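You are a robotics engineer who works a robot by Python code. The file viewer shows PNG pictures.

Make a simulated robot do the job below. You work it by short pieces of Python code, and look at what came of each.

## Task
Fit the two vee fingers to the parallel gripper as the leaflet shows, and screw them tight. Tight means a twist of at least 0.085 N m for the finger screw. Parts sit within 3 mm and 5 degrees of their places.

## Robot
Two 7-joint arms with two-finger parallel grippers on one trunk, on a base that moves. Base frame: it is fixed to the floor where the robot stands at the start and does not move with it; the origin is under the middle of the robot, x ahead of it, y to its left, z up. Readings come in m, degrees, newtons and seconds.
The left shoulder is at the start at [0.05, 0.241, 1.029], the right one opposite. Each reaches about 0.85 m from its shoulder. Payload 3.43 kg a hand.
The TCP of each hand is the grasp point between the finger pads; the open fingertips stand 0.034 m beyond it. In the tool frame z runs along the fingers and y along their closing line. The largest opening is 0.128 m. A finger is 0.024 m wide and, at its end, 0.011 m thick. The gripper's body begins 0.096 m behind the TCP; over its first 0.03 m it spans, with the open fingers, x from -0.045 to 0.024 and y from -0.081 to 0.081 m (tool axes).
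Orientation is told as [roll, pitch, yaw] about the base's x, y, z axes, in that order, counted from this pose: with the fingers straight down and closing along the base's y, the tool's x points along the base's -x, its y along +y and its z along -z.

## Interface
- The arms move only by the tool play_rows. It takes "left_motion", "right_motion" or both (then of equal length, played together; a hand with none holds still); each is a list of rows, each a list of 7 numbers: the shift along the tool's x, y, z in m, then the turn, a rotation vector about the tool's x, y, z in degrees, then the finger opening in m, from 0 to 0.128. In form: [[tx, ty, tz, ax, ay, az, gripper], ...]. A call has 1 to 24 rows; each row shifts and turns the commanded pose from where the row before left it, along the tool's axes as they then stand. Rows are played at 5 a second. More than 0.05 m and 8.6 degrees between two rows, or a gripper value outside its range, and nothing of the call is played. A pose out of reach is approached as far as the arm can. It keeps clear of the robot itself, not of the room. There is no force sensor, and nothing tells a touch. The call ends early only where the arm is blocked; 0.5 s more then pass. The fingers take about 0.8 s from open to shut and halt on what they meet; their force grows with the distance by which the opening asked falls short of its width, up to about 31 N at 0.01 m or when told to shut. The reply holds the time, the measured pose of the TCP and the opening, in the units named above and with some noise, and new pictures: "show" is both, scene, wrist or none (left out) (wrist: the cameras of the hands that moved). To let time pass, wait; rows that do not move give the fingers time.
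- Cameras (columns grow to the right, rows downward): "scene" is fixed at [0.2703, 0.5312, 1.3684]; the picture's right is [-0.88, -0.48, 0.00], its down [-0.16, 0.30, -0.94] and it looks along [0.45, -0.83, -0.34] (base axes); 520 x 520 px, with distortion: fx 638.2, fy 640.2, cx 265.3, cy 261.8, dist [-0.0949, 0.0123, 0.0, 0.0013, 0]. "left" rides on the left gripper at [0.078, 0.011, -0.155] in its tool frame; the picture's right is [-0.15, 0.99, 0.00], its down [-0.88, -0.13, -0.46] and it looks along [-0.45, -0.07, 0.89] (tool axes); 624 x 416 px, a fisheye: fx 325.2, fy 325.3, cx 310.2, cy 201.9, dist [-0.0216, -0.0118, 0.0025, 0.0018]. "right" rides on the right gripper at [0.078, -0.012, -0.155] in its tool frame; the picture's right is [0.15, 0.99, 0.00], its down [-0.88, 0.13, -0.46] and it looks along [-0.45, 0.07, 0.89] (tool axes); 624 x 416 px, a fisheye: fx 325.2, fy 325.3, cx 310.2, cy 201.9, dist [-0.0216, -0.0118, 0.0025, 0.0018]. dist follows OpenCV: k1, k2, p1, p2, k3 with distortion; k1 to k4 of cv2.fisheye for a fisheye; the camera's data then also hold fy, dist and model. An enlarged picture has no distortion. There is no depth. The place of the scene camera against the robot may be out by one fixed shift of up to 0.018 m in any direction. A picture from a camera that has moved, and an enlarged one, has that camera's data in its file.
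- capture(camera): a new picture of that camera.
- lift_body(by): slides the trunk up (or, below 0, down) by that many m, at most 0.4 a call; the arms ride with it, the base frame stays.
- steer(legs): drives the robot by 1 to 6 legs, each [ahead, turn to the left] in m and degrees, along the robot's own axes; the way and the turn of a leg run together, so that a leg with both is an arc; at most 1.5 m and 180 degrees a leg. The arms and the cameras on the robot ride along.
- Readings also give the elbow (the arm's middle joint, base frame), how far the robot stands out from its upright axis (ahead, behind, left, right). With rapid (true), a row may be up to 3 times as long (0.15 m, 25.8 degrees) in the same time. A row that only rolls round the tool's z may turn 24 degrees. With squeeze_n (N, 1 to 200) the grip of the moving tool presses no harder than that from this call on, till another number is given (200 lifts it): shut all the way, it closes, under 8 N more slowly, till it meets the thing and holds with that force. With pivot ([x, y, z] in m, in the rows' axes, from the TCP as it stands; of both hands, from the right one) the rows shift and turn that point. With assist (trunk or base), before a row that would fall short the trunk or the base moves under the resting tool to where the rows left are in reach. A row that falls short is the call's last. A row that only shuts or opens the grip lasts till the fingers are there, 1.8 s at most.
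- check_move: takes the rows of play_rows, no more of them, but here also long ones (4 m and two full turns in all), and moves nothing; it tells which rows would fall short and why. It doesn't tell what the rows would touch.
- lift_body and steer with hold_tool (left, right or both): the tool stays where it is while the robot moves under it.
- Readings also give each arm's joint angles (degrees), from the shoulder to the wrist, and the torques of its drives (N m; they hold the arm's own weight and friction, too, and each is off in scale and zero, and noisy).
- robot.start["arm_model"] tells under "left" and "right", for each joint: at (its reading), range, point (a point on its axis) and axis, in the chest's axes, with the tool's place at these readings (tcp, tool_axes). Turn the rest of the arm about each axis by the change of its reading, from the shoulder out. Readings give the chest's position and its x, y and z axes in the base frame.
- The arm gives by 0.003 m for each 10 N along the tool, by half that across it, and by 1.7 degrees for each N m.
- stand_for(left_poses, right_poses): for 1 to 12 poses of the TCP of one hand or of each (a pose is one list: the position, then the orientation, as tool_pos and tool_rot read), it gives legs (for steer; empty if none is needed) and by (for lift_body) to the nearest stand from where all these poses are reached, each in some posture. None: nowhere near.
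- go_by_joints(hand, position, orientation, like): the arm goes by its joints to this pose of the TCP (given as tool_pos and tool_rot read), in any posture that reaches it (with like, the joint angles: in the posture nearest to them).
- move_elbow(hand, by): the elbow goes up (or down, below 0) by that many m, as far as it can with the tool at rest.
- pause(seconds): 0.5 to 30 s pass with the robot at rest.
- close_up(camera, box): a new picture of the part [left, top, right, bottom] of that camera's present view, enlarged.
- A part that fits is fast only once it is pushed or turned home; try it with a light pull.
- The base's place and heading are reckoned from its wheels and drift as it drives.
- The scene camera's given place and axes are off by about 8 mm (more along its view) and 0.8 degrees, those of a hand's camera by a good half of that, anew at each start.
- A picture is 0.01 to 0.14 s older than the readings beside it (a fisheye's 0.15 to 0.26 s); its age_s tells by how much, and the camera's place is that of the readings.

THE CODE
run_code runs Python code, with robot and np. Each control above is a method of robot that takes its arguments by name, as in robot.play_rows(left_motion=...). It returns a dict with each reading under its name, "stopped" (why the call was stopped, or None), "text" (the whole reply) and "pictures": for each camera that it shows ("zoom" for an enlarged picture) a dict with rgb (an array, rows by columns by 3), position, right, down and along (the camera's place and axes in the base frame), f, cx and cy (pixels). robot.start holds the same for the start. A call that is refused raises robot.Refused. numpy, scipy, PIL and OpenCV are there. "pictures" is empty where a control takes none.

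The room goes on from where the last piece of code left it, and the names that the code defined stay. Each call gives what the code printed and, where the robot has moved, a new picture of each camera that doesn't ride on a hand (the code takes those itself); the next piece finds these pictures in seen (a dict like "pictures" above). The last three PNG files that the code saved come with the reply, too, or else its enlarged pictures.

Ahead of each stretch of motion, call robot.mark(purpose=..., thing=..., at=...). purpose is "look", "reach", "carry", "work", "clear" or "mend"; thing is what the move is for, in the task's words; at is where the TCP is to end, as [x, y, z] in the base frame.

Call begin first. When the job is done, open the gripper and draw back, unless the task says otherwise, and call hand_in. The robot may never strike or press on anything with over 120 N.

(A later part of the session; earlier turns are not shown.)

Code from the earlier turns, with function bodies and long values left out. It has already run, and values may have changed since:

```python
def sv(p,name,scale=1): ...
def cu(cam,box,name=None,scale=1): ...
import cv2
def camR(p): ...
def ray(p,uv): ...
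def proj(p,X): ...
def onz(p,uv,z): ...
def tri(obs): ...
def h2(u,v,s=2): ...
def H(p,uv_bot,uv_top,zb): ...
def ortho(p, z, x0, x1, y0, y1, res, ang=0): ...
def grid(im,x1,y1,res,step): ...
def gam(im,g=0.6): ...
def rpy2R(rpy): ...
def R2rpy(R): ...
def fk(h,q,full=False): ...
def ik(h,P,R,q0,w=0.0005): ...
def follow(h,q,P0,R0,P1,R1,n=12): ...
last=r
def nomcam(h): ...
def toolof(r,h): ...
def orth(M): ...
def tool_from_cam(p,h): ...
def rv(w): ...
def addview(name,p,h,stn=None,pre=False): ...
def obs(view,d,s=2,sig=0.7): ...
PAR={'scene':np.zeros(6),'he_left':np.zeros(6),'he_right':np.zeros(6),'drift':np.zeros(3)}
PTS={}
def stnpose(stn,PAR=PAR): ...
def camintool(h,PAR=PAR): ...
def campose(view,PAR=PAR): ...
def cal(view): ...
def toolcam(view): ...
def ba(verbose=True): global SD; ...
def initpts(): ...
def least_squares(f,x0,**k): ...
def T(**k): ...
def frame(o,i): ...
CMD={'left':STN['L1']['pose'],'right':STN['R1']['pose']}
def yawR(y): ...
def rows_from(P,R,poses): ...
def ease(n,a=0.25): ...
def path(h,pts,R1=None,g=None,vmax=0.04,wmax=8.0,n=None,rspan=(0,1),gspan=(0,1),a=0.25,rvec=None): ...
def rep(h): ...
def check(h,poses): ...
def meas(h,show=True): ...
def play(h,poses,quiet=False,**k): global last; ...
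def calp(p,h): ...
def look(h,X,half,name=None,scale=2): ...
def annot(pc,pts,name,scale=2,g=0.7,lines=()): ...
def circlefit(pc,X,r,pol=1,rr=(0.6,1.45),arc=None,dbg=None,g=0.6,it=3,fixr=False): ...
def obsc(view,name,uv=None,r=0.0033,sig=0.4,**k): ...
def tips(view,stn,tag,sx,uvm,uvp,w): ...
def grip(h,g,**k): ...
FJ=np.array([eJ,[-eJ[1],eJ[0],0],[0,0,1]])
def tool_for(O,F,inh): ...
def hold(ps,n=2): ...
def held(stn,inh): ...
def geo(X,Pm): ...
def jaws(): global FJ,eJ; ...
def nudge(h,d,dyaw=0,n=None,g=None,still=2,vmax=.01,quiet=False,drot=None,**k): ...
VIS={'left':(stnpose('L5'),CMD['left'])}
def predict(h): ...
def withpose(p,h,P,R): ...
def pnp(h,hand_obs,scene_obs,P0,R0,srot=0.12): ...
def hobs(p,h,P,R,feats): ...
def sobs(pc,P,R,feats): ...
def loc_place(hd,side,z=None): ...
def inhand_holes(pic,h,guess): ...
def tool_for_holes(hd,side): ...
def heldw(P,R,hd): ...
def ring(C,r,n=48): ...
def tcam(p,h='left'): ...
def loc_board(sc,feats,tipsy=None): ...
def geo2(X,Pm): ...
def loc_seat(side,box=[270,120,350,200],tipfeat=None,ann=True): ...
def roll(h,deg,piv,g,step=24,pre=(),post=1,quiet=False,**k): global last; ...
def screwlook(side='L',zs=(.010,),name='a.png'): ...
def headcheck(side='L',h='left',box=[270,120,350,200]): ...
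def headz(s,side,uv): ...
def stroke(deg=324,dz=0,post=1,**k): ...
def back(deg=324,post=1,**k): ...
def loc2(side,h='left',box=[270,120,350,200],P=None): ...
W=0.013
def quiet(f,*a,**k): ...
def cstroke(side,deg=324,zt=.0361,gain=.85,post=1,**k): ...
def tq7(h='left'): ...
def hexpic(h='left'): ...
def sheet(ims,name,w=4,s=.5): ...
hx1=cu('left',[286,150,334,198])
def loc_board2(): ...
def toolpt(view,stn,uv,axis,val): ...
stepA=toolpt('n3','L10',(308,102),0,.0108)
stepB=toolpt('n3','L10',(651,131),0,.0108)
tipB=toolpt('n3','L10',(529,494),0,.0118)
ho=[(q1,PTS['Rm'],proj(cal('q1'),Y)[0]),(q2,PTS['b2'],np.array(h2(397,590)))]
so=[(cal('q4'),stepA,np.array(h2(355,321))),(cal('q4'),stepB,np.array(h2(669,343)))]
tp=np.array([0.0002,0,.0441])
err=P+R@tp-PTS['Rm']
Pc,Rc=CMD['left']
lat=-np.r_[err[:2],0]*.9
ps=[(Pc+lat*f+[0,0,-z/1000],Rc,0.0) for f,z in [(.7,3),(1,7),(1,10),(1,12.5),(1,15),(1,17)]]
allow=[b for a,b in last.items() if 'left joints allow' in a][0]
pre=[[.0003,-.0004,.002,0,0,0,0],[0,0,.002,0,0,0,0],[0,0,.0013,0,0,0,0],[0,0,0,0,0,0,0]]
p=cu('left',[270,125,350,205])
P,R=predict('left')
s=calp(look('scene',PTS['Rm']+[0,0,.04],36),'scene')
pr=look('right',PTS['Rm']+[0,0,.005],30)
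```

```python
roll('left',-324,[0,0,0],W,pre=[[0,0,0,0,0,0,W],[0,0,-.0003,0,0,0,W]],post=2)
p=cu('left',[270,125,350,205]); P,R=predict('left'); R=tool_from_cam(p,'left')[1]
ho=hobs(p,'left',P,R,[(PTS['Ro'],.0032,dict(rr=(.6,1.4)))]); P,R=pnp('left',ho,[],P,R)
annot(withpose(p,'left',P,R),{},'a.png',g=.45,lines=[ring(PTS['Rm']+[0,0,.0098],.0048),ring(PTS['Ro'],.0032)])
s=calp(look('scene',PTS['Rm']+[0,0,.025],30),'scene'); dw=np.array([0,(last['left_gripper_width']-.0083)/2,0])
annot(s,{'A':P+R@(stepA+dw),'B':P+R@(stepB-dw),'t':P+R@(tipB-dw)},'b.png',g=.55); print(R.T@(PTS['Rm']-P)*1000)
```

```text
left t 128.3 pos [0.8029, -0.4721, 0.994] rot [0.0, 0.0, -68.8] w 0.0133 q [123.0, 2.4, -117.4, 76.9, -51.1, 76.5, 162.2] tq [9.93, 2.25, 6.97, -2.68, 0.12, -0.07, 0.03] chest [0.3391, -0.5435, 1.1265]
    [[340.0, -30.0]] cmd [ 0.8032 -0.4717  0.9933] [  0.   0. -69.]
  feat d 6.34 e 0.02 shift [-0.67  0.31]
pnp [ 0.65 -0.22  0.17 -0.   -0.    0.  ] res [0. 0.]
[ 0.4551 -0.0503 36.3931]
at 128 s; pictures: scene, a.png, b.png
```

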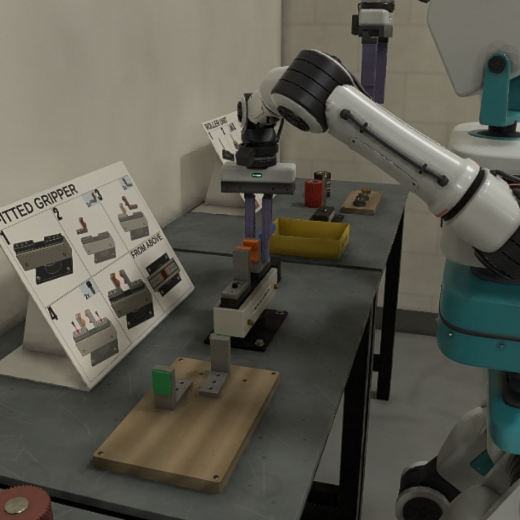

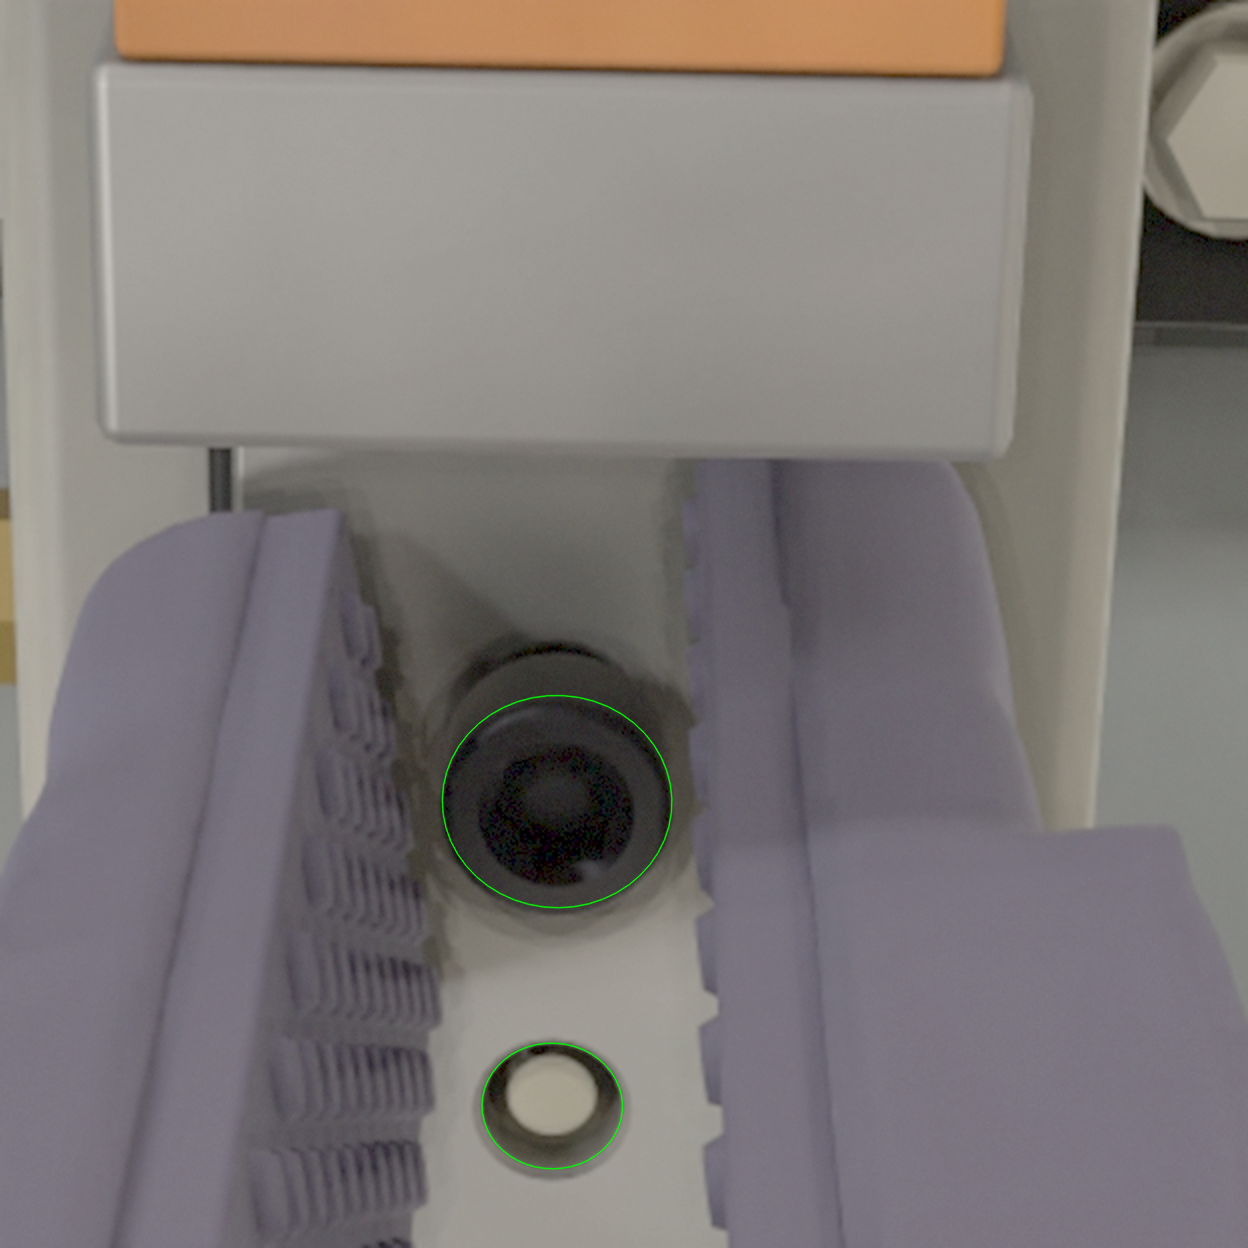

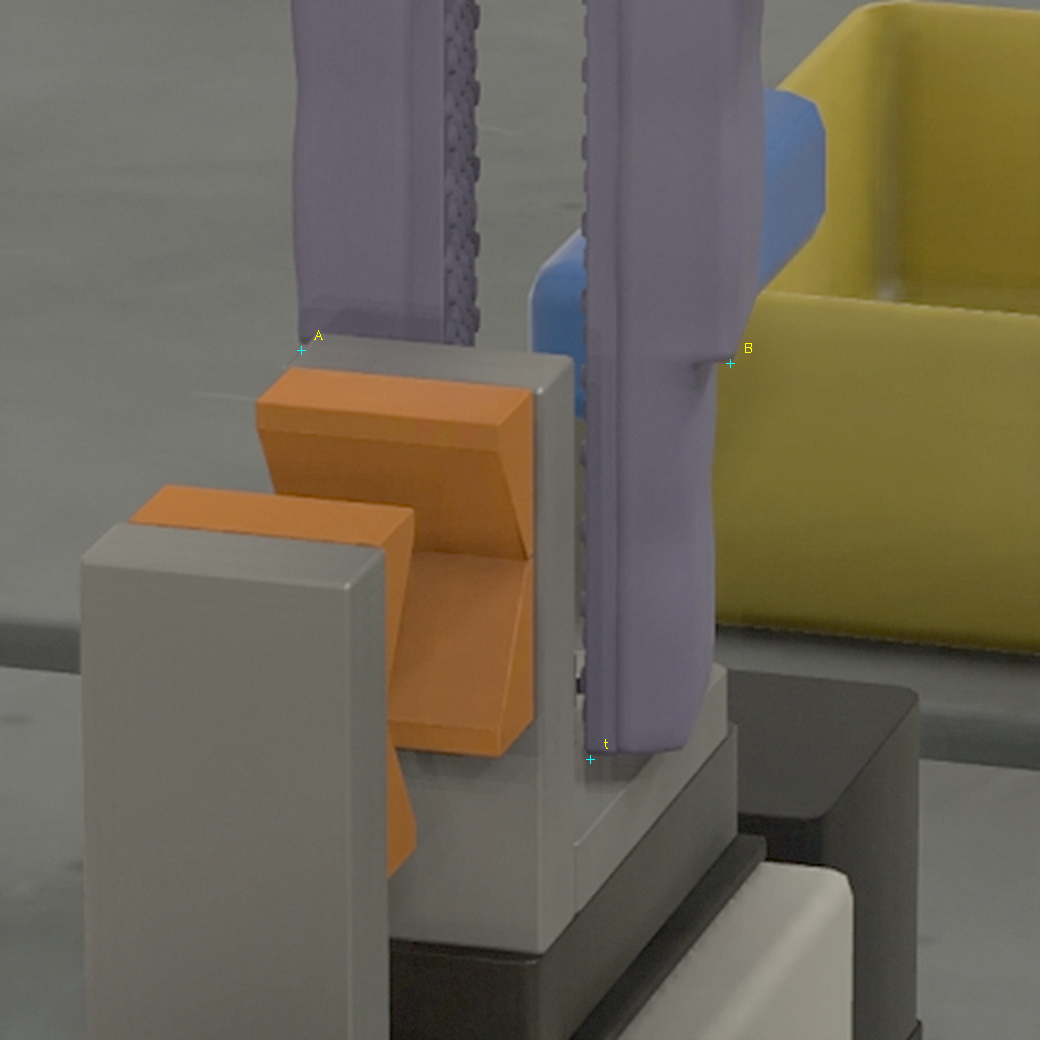

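```python
def locR(hz,name='a.png'):
    p=cu('left',[270,125,350,205]); P,R=predict('left'); R=tool_from_cam(p,'left')[1]
    ho=quiet(hobs,p,'left',P,R,[(PTS['Ro'],.0032,dict(rr=(.6,1.4)))]); P,R=quiet(pnp,'left',ho,[],P,R)
    pc=withpose(p,'left',P,R)
    Y,r,e=circlefit(pc,PTS['Rm']+[0,0,hz],.0048,rr=(.8,1.2),arc=(R2rpy(R)[2]-85,R2rpy(R)[2]+85),fixr=True)
    uv=proj(pc,Y)[0]; o,d=ray(pc,uv); C=PTS['hR']; t=((C-o)[:2]@d[:2])/(d[:2]@d[:2]); X=o+t*d
    annot(pc,{},name,g=.45,lines=[ring(Y,.0048),ring(PTS['Ro'],.0032)])
    t=R.T@(PTS['Rm']-P); print('head top %.2f e %.2f'%((X[2]-PTS['Rm'][2])*1000,e),'hole in tool',np.round(t*1000,2)); return t
Pv,Rv=VIS['left'][0]; VIS['left']=((P+[0,0,.0006],R),CMD['left'])
t=locR(.0102,'c.png')
roll('left',324,[0,0,0],0.0,pre=[[0,0,0,0,0,0,0.0]]*2+[[0,0,.001,0,0,0,0.0]],post=1)
roll('left',-324,[0,0,0],W,pre=[[0,0,0,0,0,0,W],[0,0,-.0006,0,0,0,W]],post=2)
t=locR(.0093)
s=calp(look('scene',PTS['Rm']+[0,0,.025],30),'scene'); P,R=predict('left')
annot(s,{'A':P+R@(stepA+dw),'B':P+R@(stepB-dw),'t':P+R@(tipB-dw)},'b.png',g=.55)
```

```text
head top 10.49 e 0.03 hole in tool [ 0.22 -0.09 36.87]
left t 132.6 pos [0.804, -0.4725, 0.9932] rot [-0.2, 0.0, -33.1] w 0.0089 q [102.2, 7.0, -87.6, 76.5, -78.8, 96.5, -153.1] tq [9.78, 0.74, 7.24, -1.37, -0.37, 0.02, -0.01] chest [0.3383, -0.543, 1.1252]
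    [[20.0, -350.0]] cmd [ 0.8032 -0.4717  0.9923] [  0.   0. -33.]
left t 136.7 pos [0.804, -0.4725, 0.9929] rot [0.2, -0.2, -68.5] w 0.0129 q [122.4, 2.8, -116.6, 77.2, -52.1, 76.6, 163.1] tq [9.88, 2.34, 7.24, -2.64, 0.09, -0.09, -0.04] chest [0.3386, -0.5432, 1.1275]
    [[340.0, -30.0]] cmd [ 0.8032 -0.4717  0.9929] [  0.   0. -69.]
head top 9.47 e 0.03 hole in tool [ 0.15  0.17 36.42]
at 137 s; pictures: scene, c.png, a.png, b.png
```

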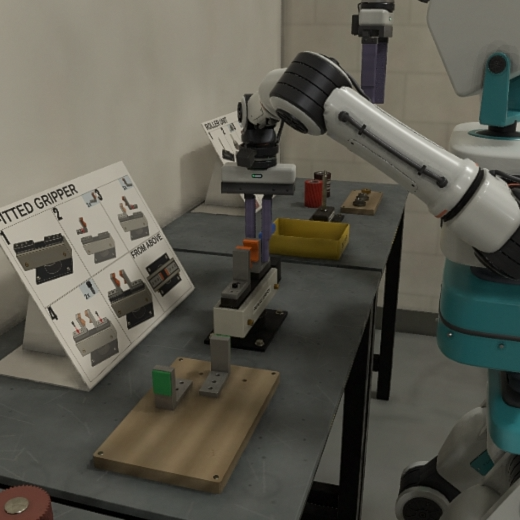

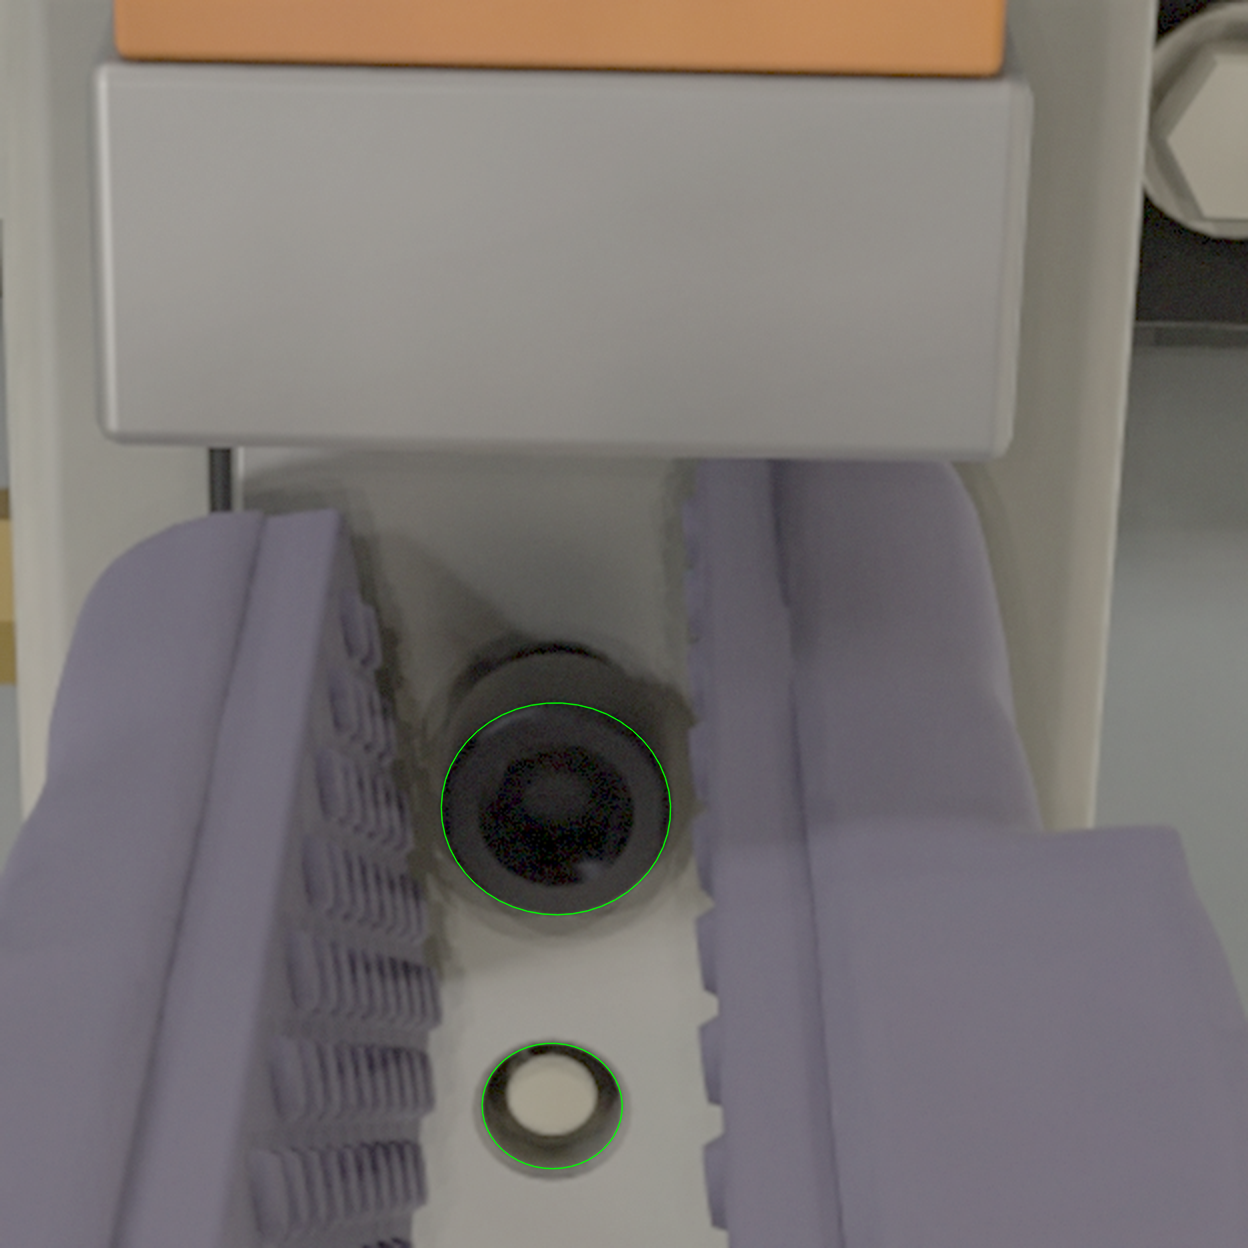

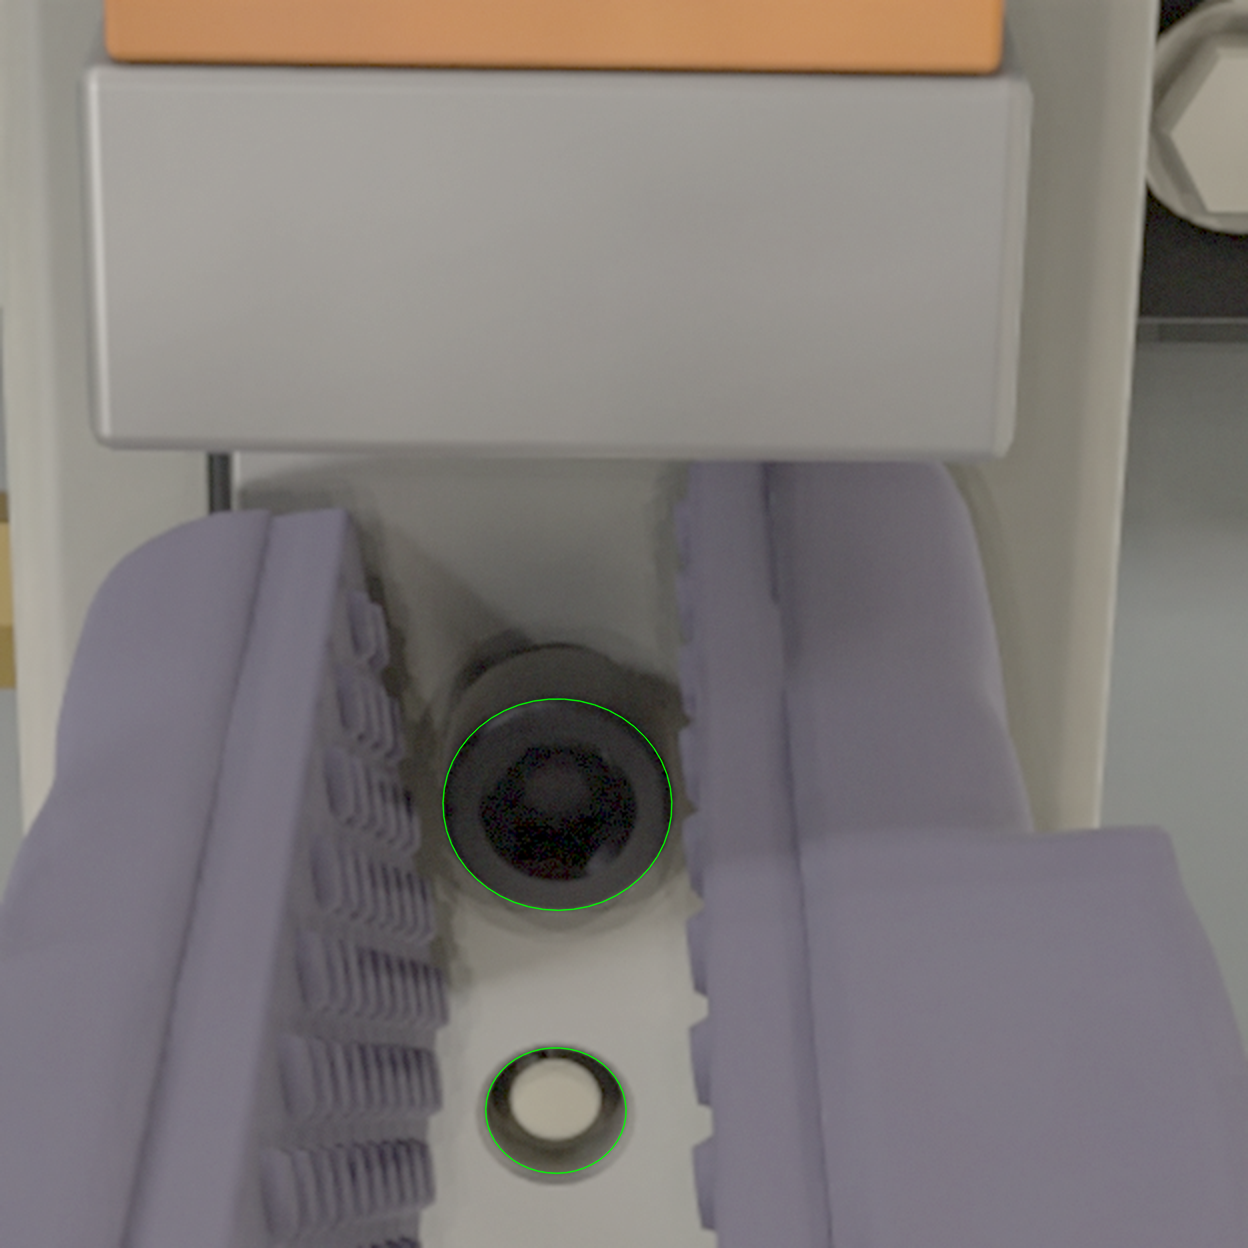

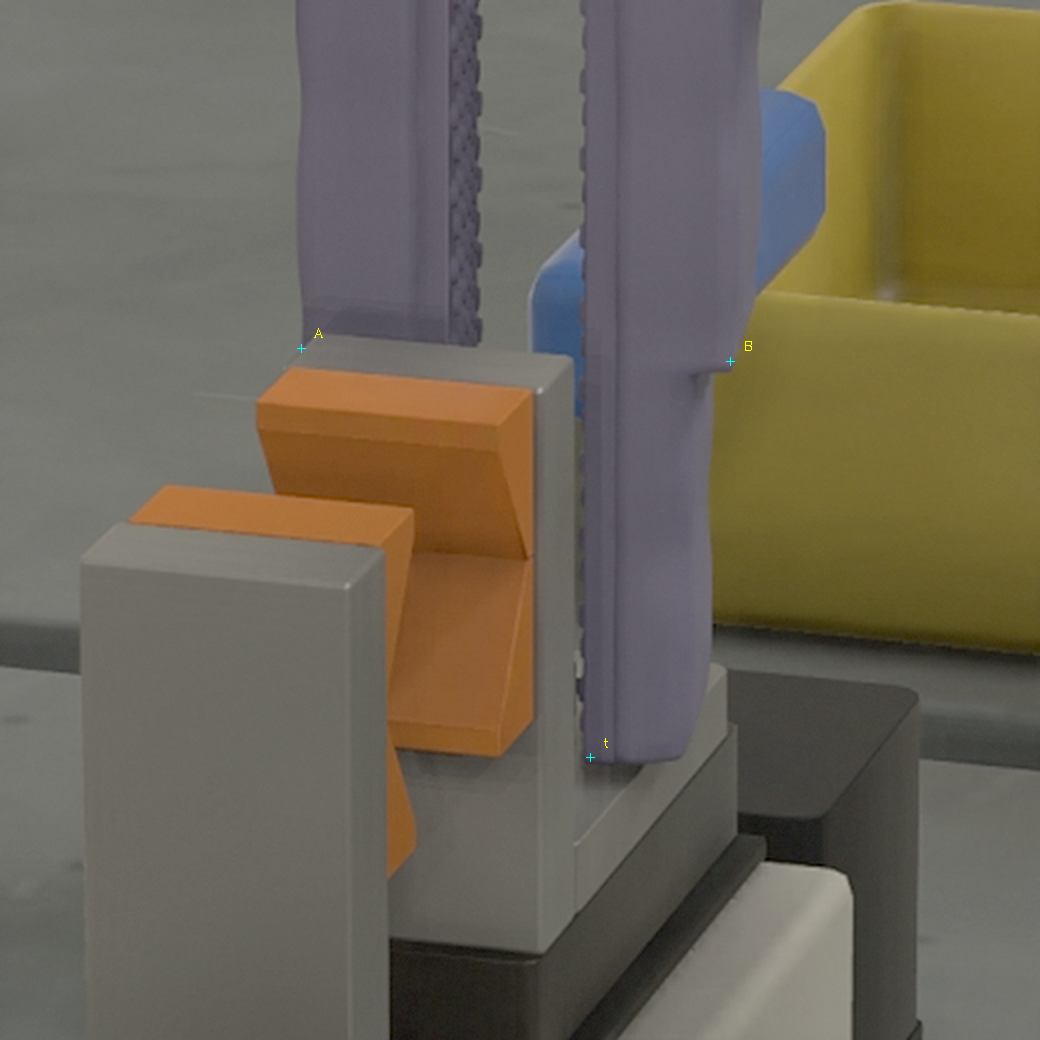

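```python
def rstroke(t,deg=324,post=1):
    d=np.r_[t[:2]*.85,0]; assert np.linalg.norm(d)<.0025
    pre=[[*d,0,0,0,W]] if np.linalg.norm(d)>.0005 else []
    roll('left',deg,[0,0,0],0.0,pre=pre+[[0,0,0,0,0,0,0.0]]*2,post=post,quiet=True); print('  z',last['left_tool_pos'][2],'w',last['left_gripper_width'],'tq',last['left_joint torques'])
hz=.00947
for k in range(3):
    rstroke(t); back(post=2,quiet=True); hz-=.0009; t=locR(hz,'abc'[k]+'.png'); print('  free z',last['left_tool_pos'][2])
```

```text
z 0.9938 w 0.0086 tq [11.89, 1.75, 9.7, -1.35, -0.47, -0.2, 0.04]
head top 8.58 e 0.03 hole in tool [ 0.09 -0.03 36.47]
  free z 0.9942
  z 0.9934 w 0.0085 tq [12.11, 0.68, 10.64, -1.24, -0.13, 0.08, 0.02]
head top 7.77 e 0.03 hole in tool [ 0.2  -0.32 36.43]
  free z 0.9937
  z 0.9927 w 0.0087 tq [10.61, 1.9, 9.24, -1.03, -0.13, 0.43, -0.03]
head top 6.98 e 0.03 hole in tool [-0.21 -0.63 36.28]
  free z 0.9926
at 161 s; pictures: scene, a.png, b.png, c.png
```

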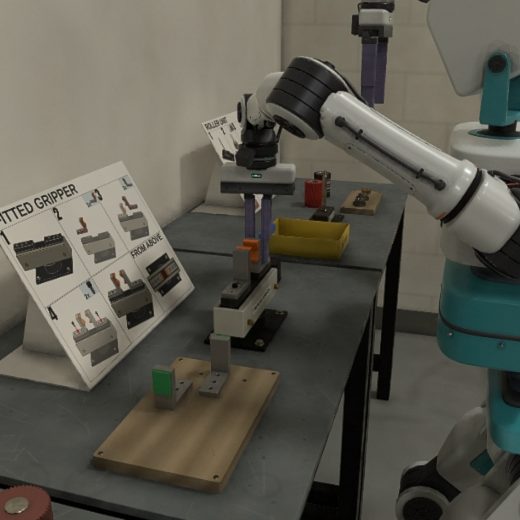

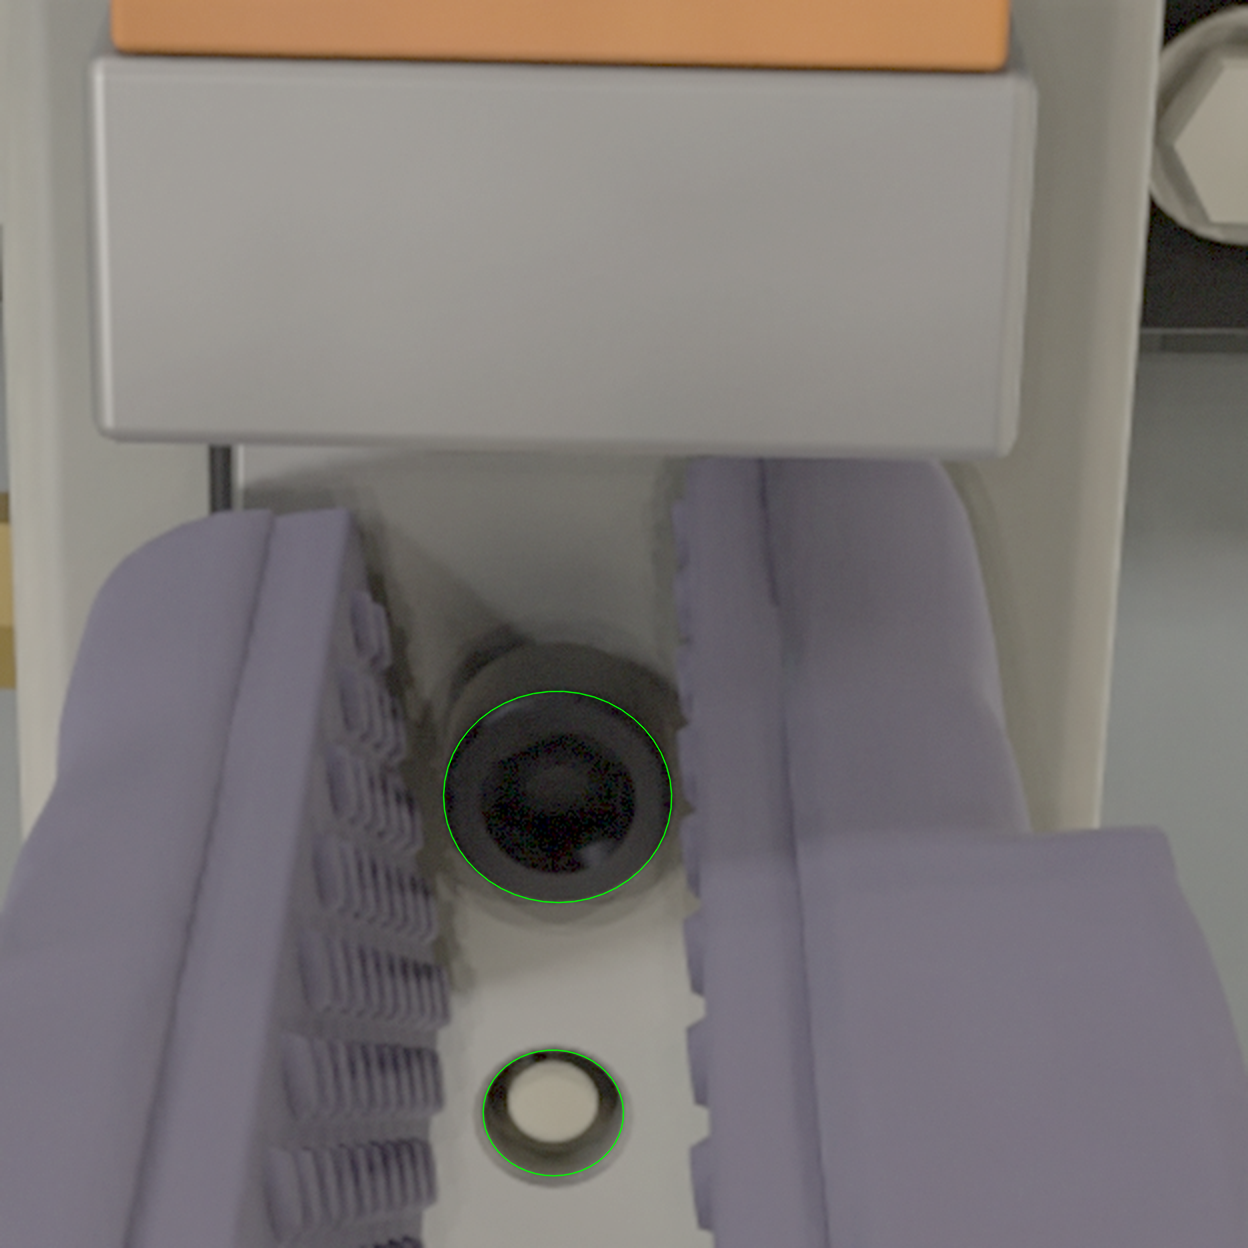

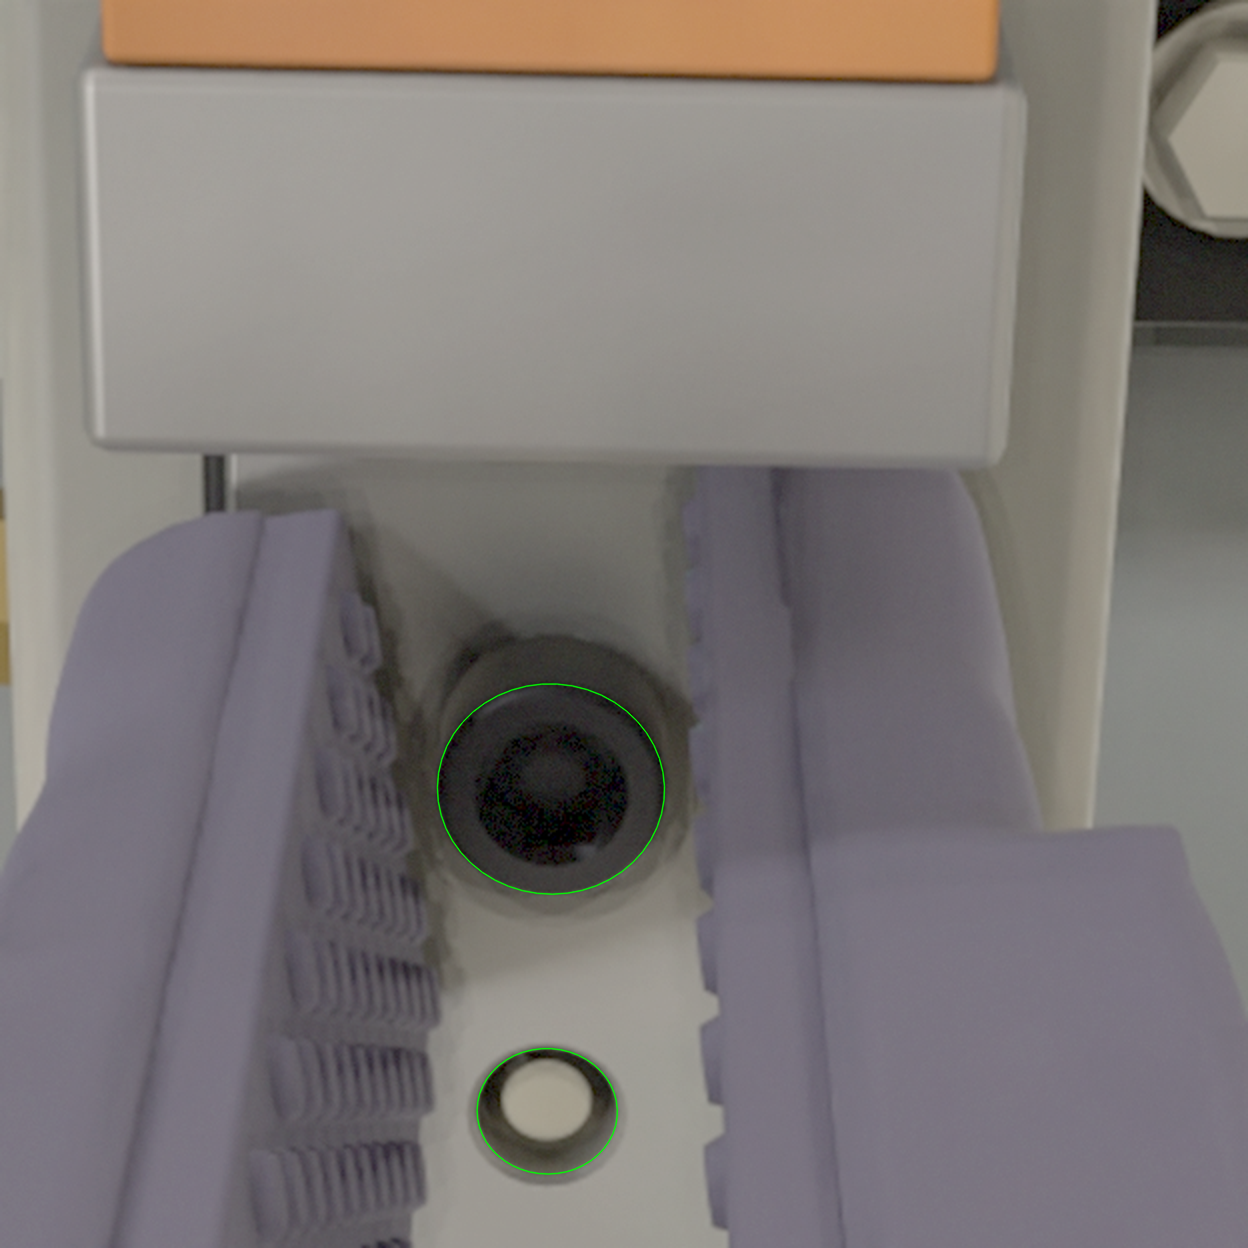

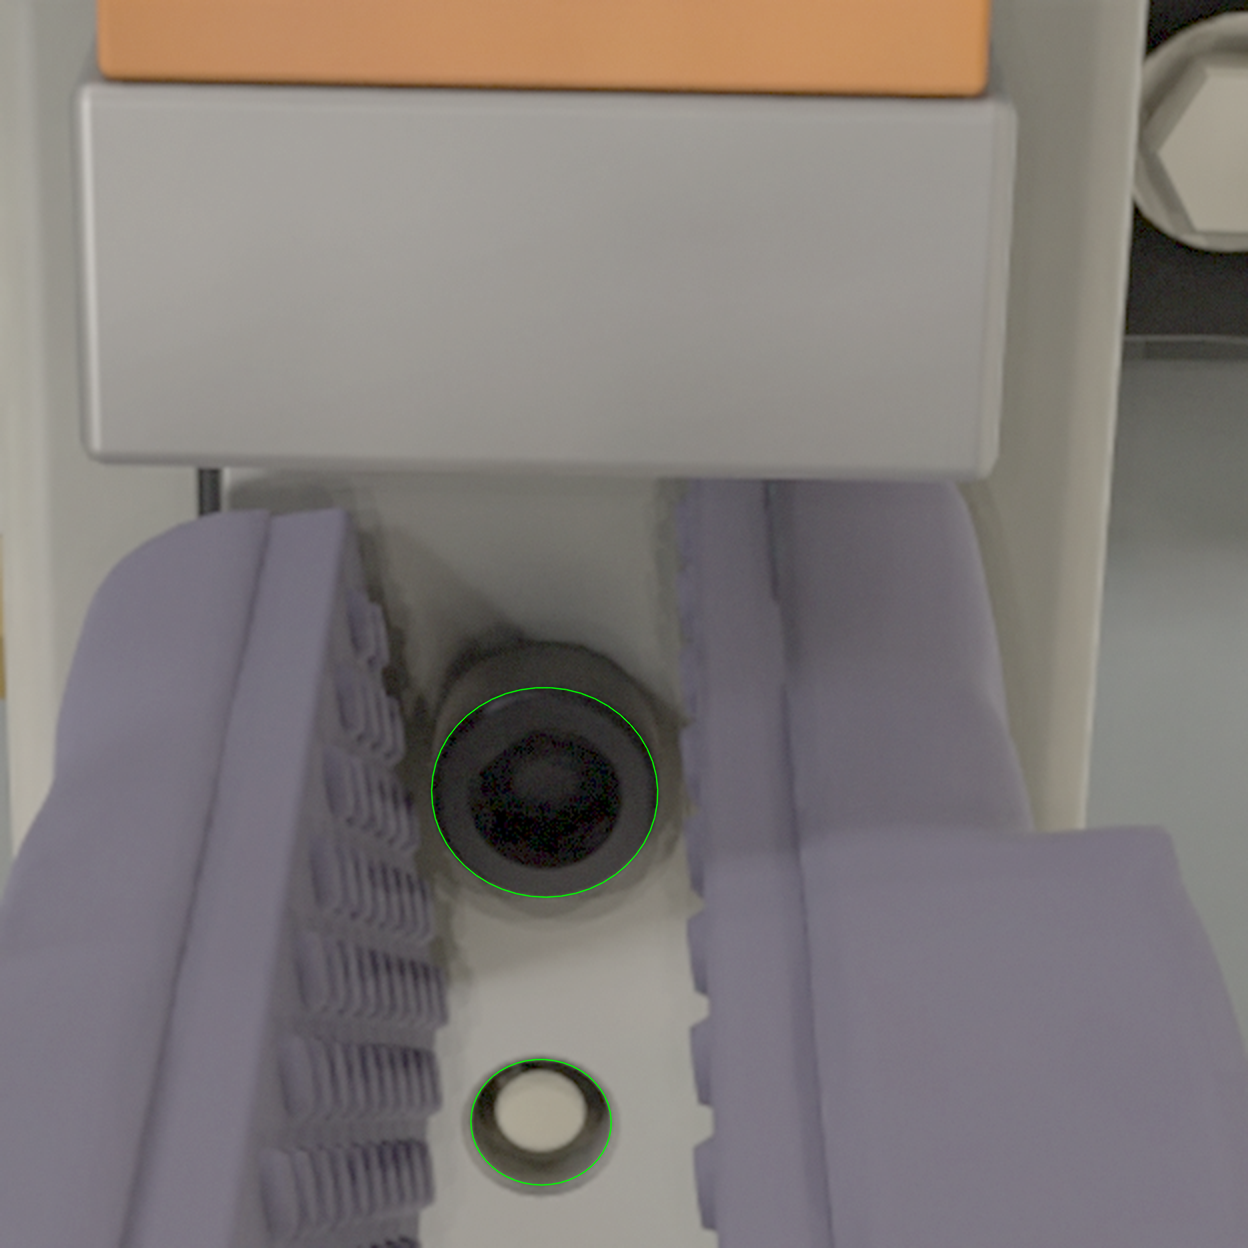

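```python
rstroke(t,264,post=1); ims=[hexpic()]; print(tq7())
roll('left',24,[0,0,0],0.0,post=1,quiet=True); ims.append(hexpic()); print(tq7(),last['left_gripper_width'])
def hexsheet(ims,name='a.png'):
    cr=[cv2.resize(cv2.GaussianBlur(i[240:390,200:350],(0,0),.8),None,fx=3,fy=3,interpolation=cv2.INTER_CUBIC) for i in ims]
    sheet([np.clip((c.astype(float)-15)*2.4,0,255).astype('u1') for c in cr],name,min(3,len(cr)),1)
hexsheet(ims); rep('left')
```

```text
z 0.9927 w 0.0081 tq [10.27, 1.03, 8.81, -0.26, 0.39, 0.45, -0.03]
-0.03
-0.04 0.0088
left t 165.5 pos [0.8035, -0.4721, 0.9927] rot [-0.1, -0.1, 3.3] w 0.0088 q [102.0, 7.1, -88.0, 77.0, -79.1, 95.9, -116.7] tq [10.22, 0.29, 8.41, -1.04, 0.09, 0.22, -0.04] chest [0.339, -0.5421, 1.1292]
at 165 s; pictures: scene, a.png
```

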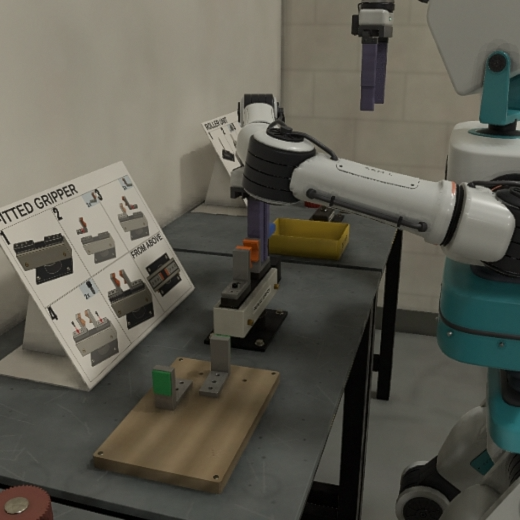

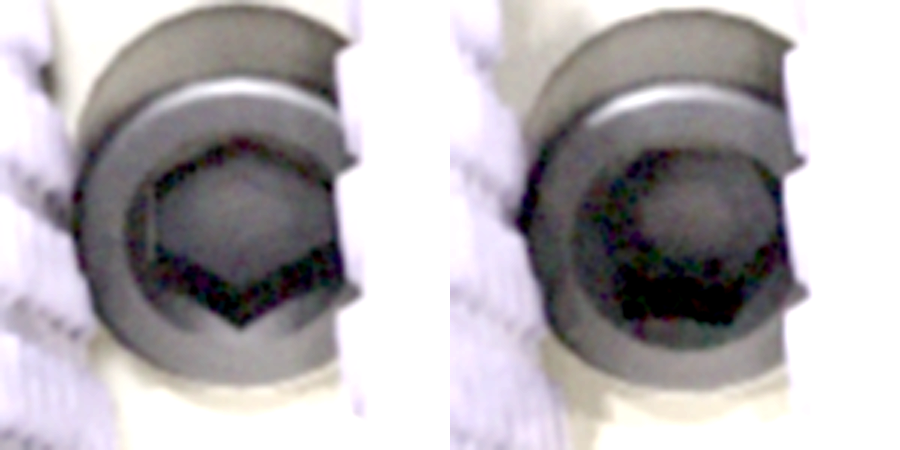

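```python
P0,R0_=CMD['left']
robot.mark(purpose='clear',thing='second finger screw',at=(P0+[0,0,.06]).tolist())
play('left',[(P0,R0_,0.016),(P0,R0_,0.016)],quiet=True)
def avgcu(cam,box,n=8):
    ps=[cu(cam,box) for _ in range(n)]; p=dict(ps[-1]); p['f32']=np.mean([q['rgb'].astype('f4') for q in ps],0); return p
hx2=avgcu('left',[286,150,334,198])
def hexview(p,h,R,uvc,zt,rad=.0055,N=440):
    """top view in world axes (right=+x, up=+y) of the plane through the socket's rim"""
    pc=withpose(p,h,np.zeros(3),R); C=onz(pc,uvc,-zt)
    g=np.linspace(-rad,rad,N); X,Y=np.meshgrid(g,-g); uv=proj(pc,C+np.c_[X.ravel(),Y.ravel(),0*X.ravel()]).reshape(N,N,2).astype('f4')
    src=(p['f32'] if 'f32' in p else p['rgb'].astype('f4')).mean(2)
    im=cv2.remap(cv2.GaussianBlur(src,(0,0),.7),uv[...,0],uv[...,1],cv2.INTER_CUBIC); return im
def hexdraw(im,ang,af=.005,rad=.0055,top=45):
    N=im.shape[0]; o=cv2.cvtColor(np.clip(255*(np.maximum(im,0)/top)**.55,0,255).astype('u1'),cv2.COLOR_GRAY2RGB); r=af/np.sqrt(3)/rad*N/2
    for a in np.radians(ang+60*np.arange(6)):
        cv2.line(o,(int(N/2+1.15*r*np.cos(a)),int(N/2-1.15*r*np.sin(a))),(int(N/2+1.5*r*np.cos(a)),int(N/2-1.5*r*np.sin(a))),(0,255,0),1,cv2.LINE_AA)
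    return o
sv(gam(np.clip(hx2['f32'],0,255),.4),'b.png',1.5)
i1_=hexview(hx1,'left',tool_from_cam(hx1,'left')[1],h2(394,474,1.5),.0295)
print(R2rpy(tool_from_cam(hx1,'left')[1]),R2rpy(tool_from_cam(hx2,'left')[1]))
sv(hexdraw(i1_,0),'a.png',1.5)
```

```text
[ -0.0308  -0.1181 -17.9282] [-0.0889 -0.0371  3.1509]
at 166 s; pictures: scene, b.png, a.png
```

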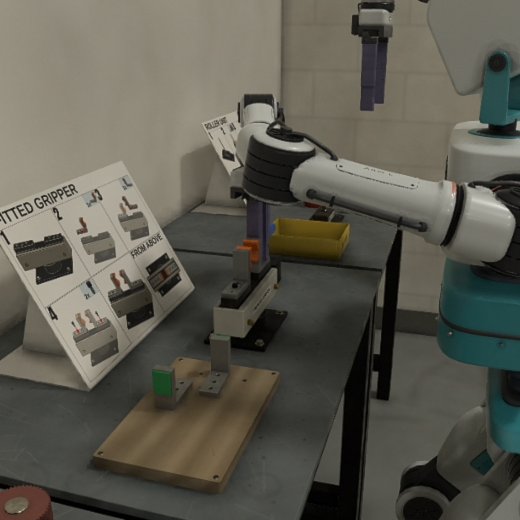

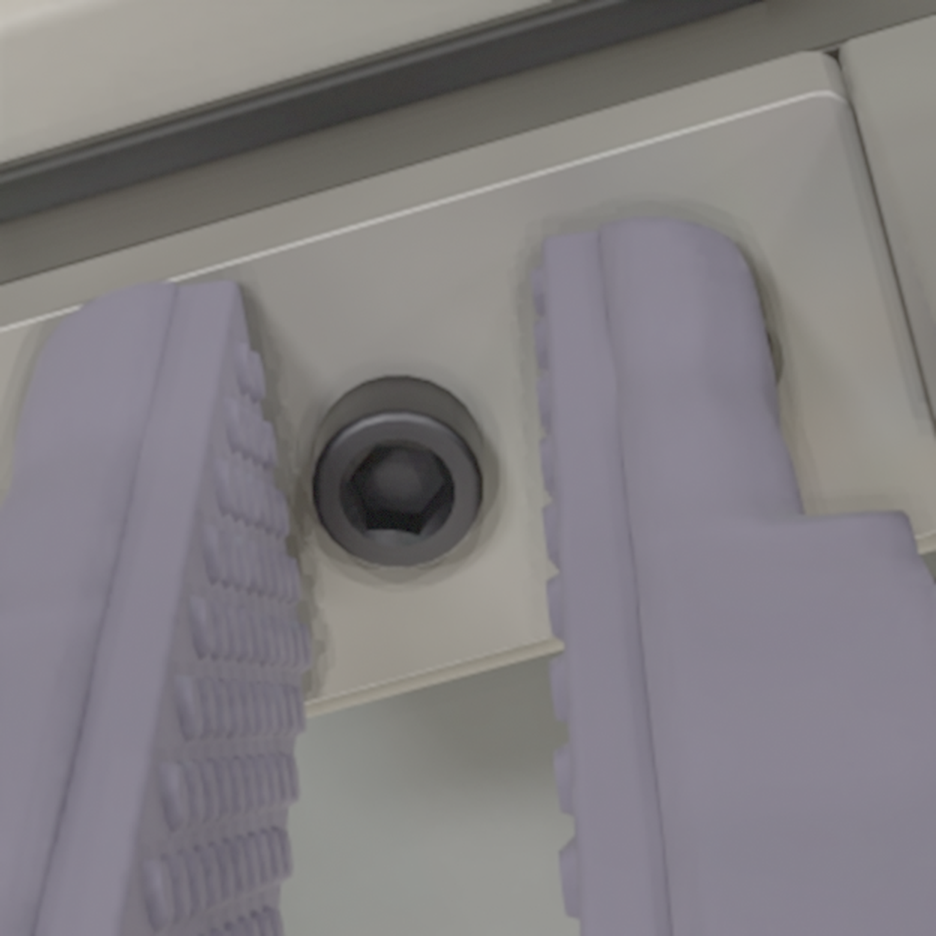

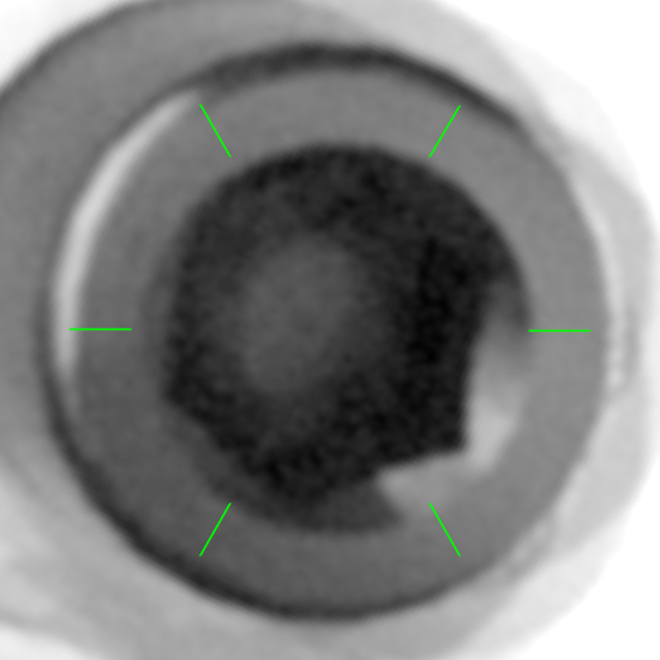

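```python
i2_=hexview(hx2,'left',tool_from_cam(hx2,'left')[1],h2(397,489,1.5),.0295)
sv(np.hstack([hexdraw(i1_,20),hexdraw(i2_,38)]),'a.png',1.5)
# key: holder hole and handle
zt0=PAR['z_table'][0]/1000
k4=cal('a4'); k7=cal('z7')
print('holder top corner',T(a4=(467,407),z7=(598,686)))
for z in (.895,.899,.903): print(z,onz(k4,h2(605,572),z),[onz(k4,h2(*uv),z) for uv in [(458,406),(797,442),(750,736),(418,696)]])
print('shaft',T(a4=(612,722),z7=(419,480)))
rk=avgcu('right',[285,180,365,260],4); sv(gam(np.clip(rk['f32'],0,255),.4),'b.png',2); addview('rk',rk,'right','R5')
lk=robot.capture(camera='left')['pictures']['left']; sv(lk,'c.png',1.5)
```

```text
holder top corner (array([ 0.8464, -0.6534,  0.8992]), [0.00017095944792743146, 0.00017095944792762876])
0.895 [ 0.8678 -0.6246  0.895 ] [array([ 0.8489, -0.654 ,  0.895 ]), array([ 0.8382, -0.6054,  0.895 ]), array([ 0.8873, -0.5943,  0.895 ]), array([ 0.8971, -0.6441,  0.895 ])]
0.899 [ 0.8657 -0.6254  0.899 ] [array([ 0.847 , -0.6546,  0.899 ]), array([ 0.8364, -0.6063,  0.899 ]), array([ 0.8851, -0.5953,  0.899 ]), array([ 0.8949, -0.6447,  0.899 ])]
0.903 [ 0.8637 -0.6262  0.903 ] [array([ 0.845 , -0.6551,  0.903 ]), array([ 0.8346, -0.6073,  0.903 ]), array([ 0.8829, -0.5963,  0.903 ]), array([ 0.8926, -0.6454,  0.903 ])]
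shaft (array([ 0.8657, -0.6251,  0.9407]), [0.0005470463981726531, 0.0005470463981725029])
at 166 s; pictures: a.png, b.png, c.png
```

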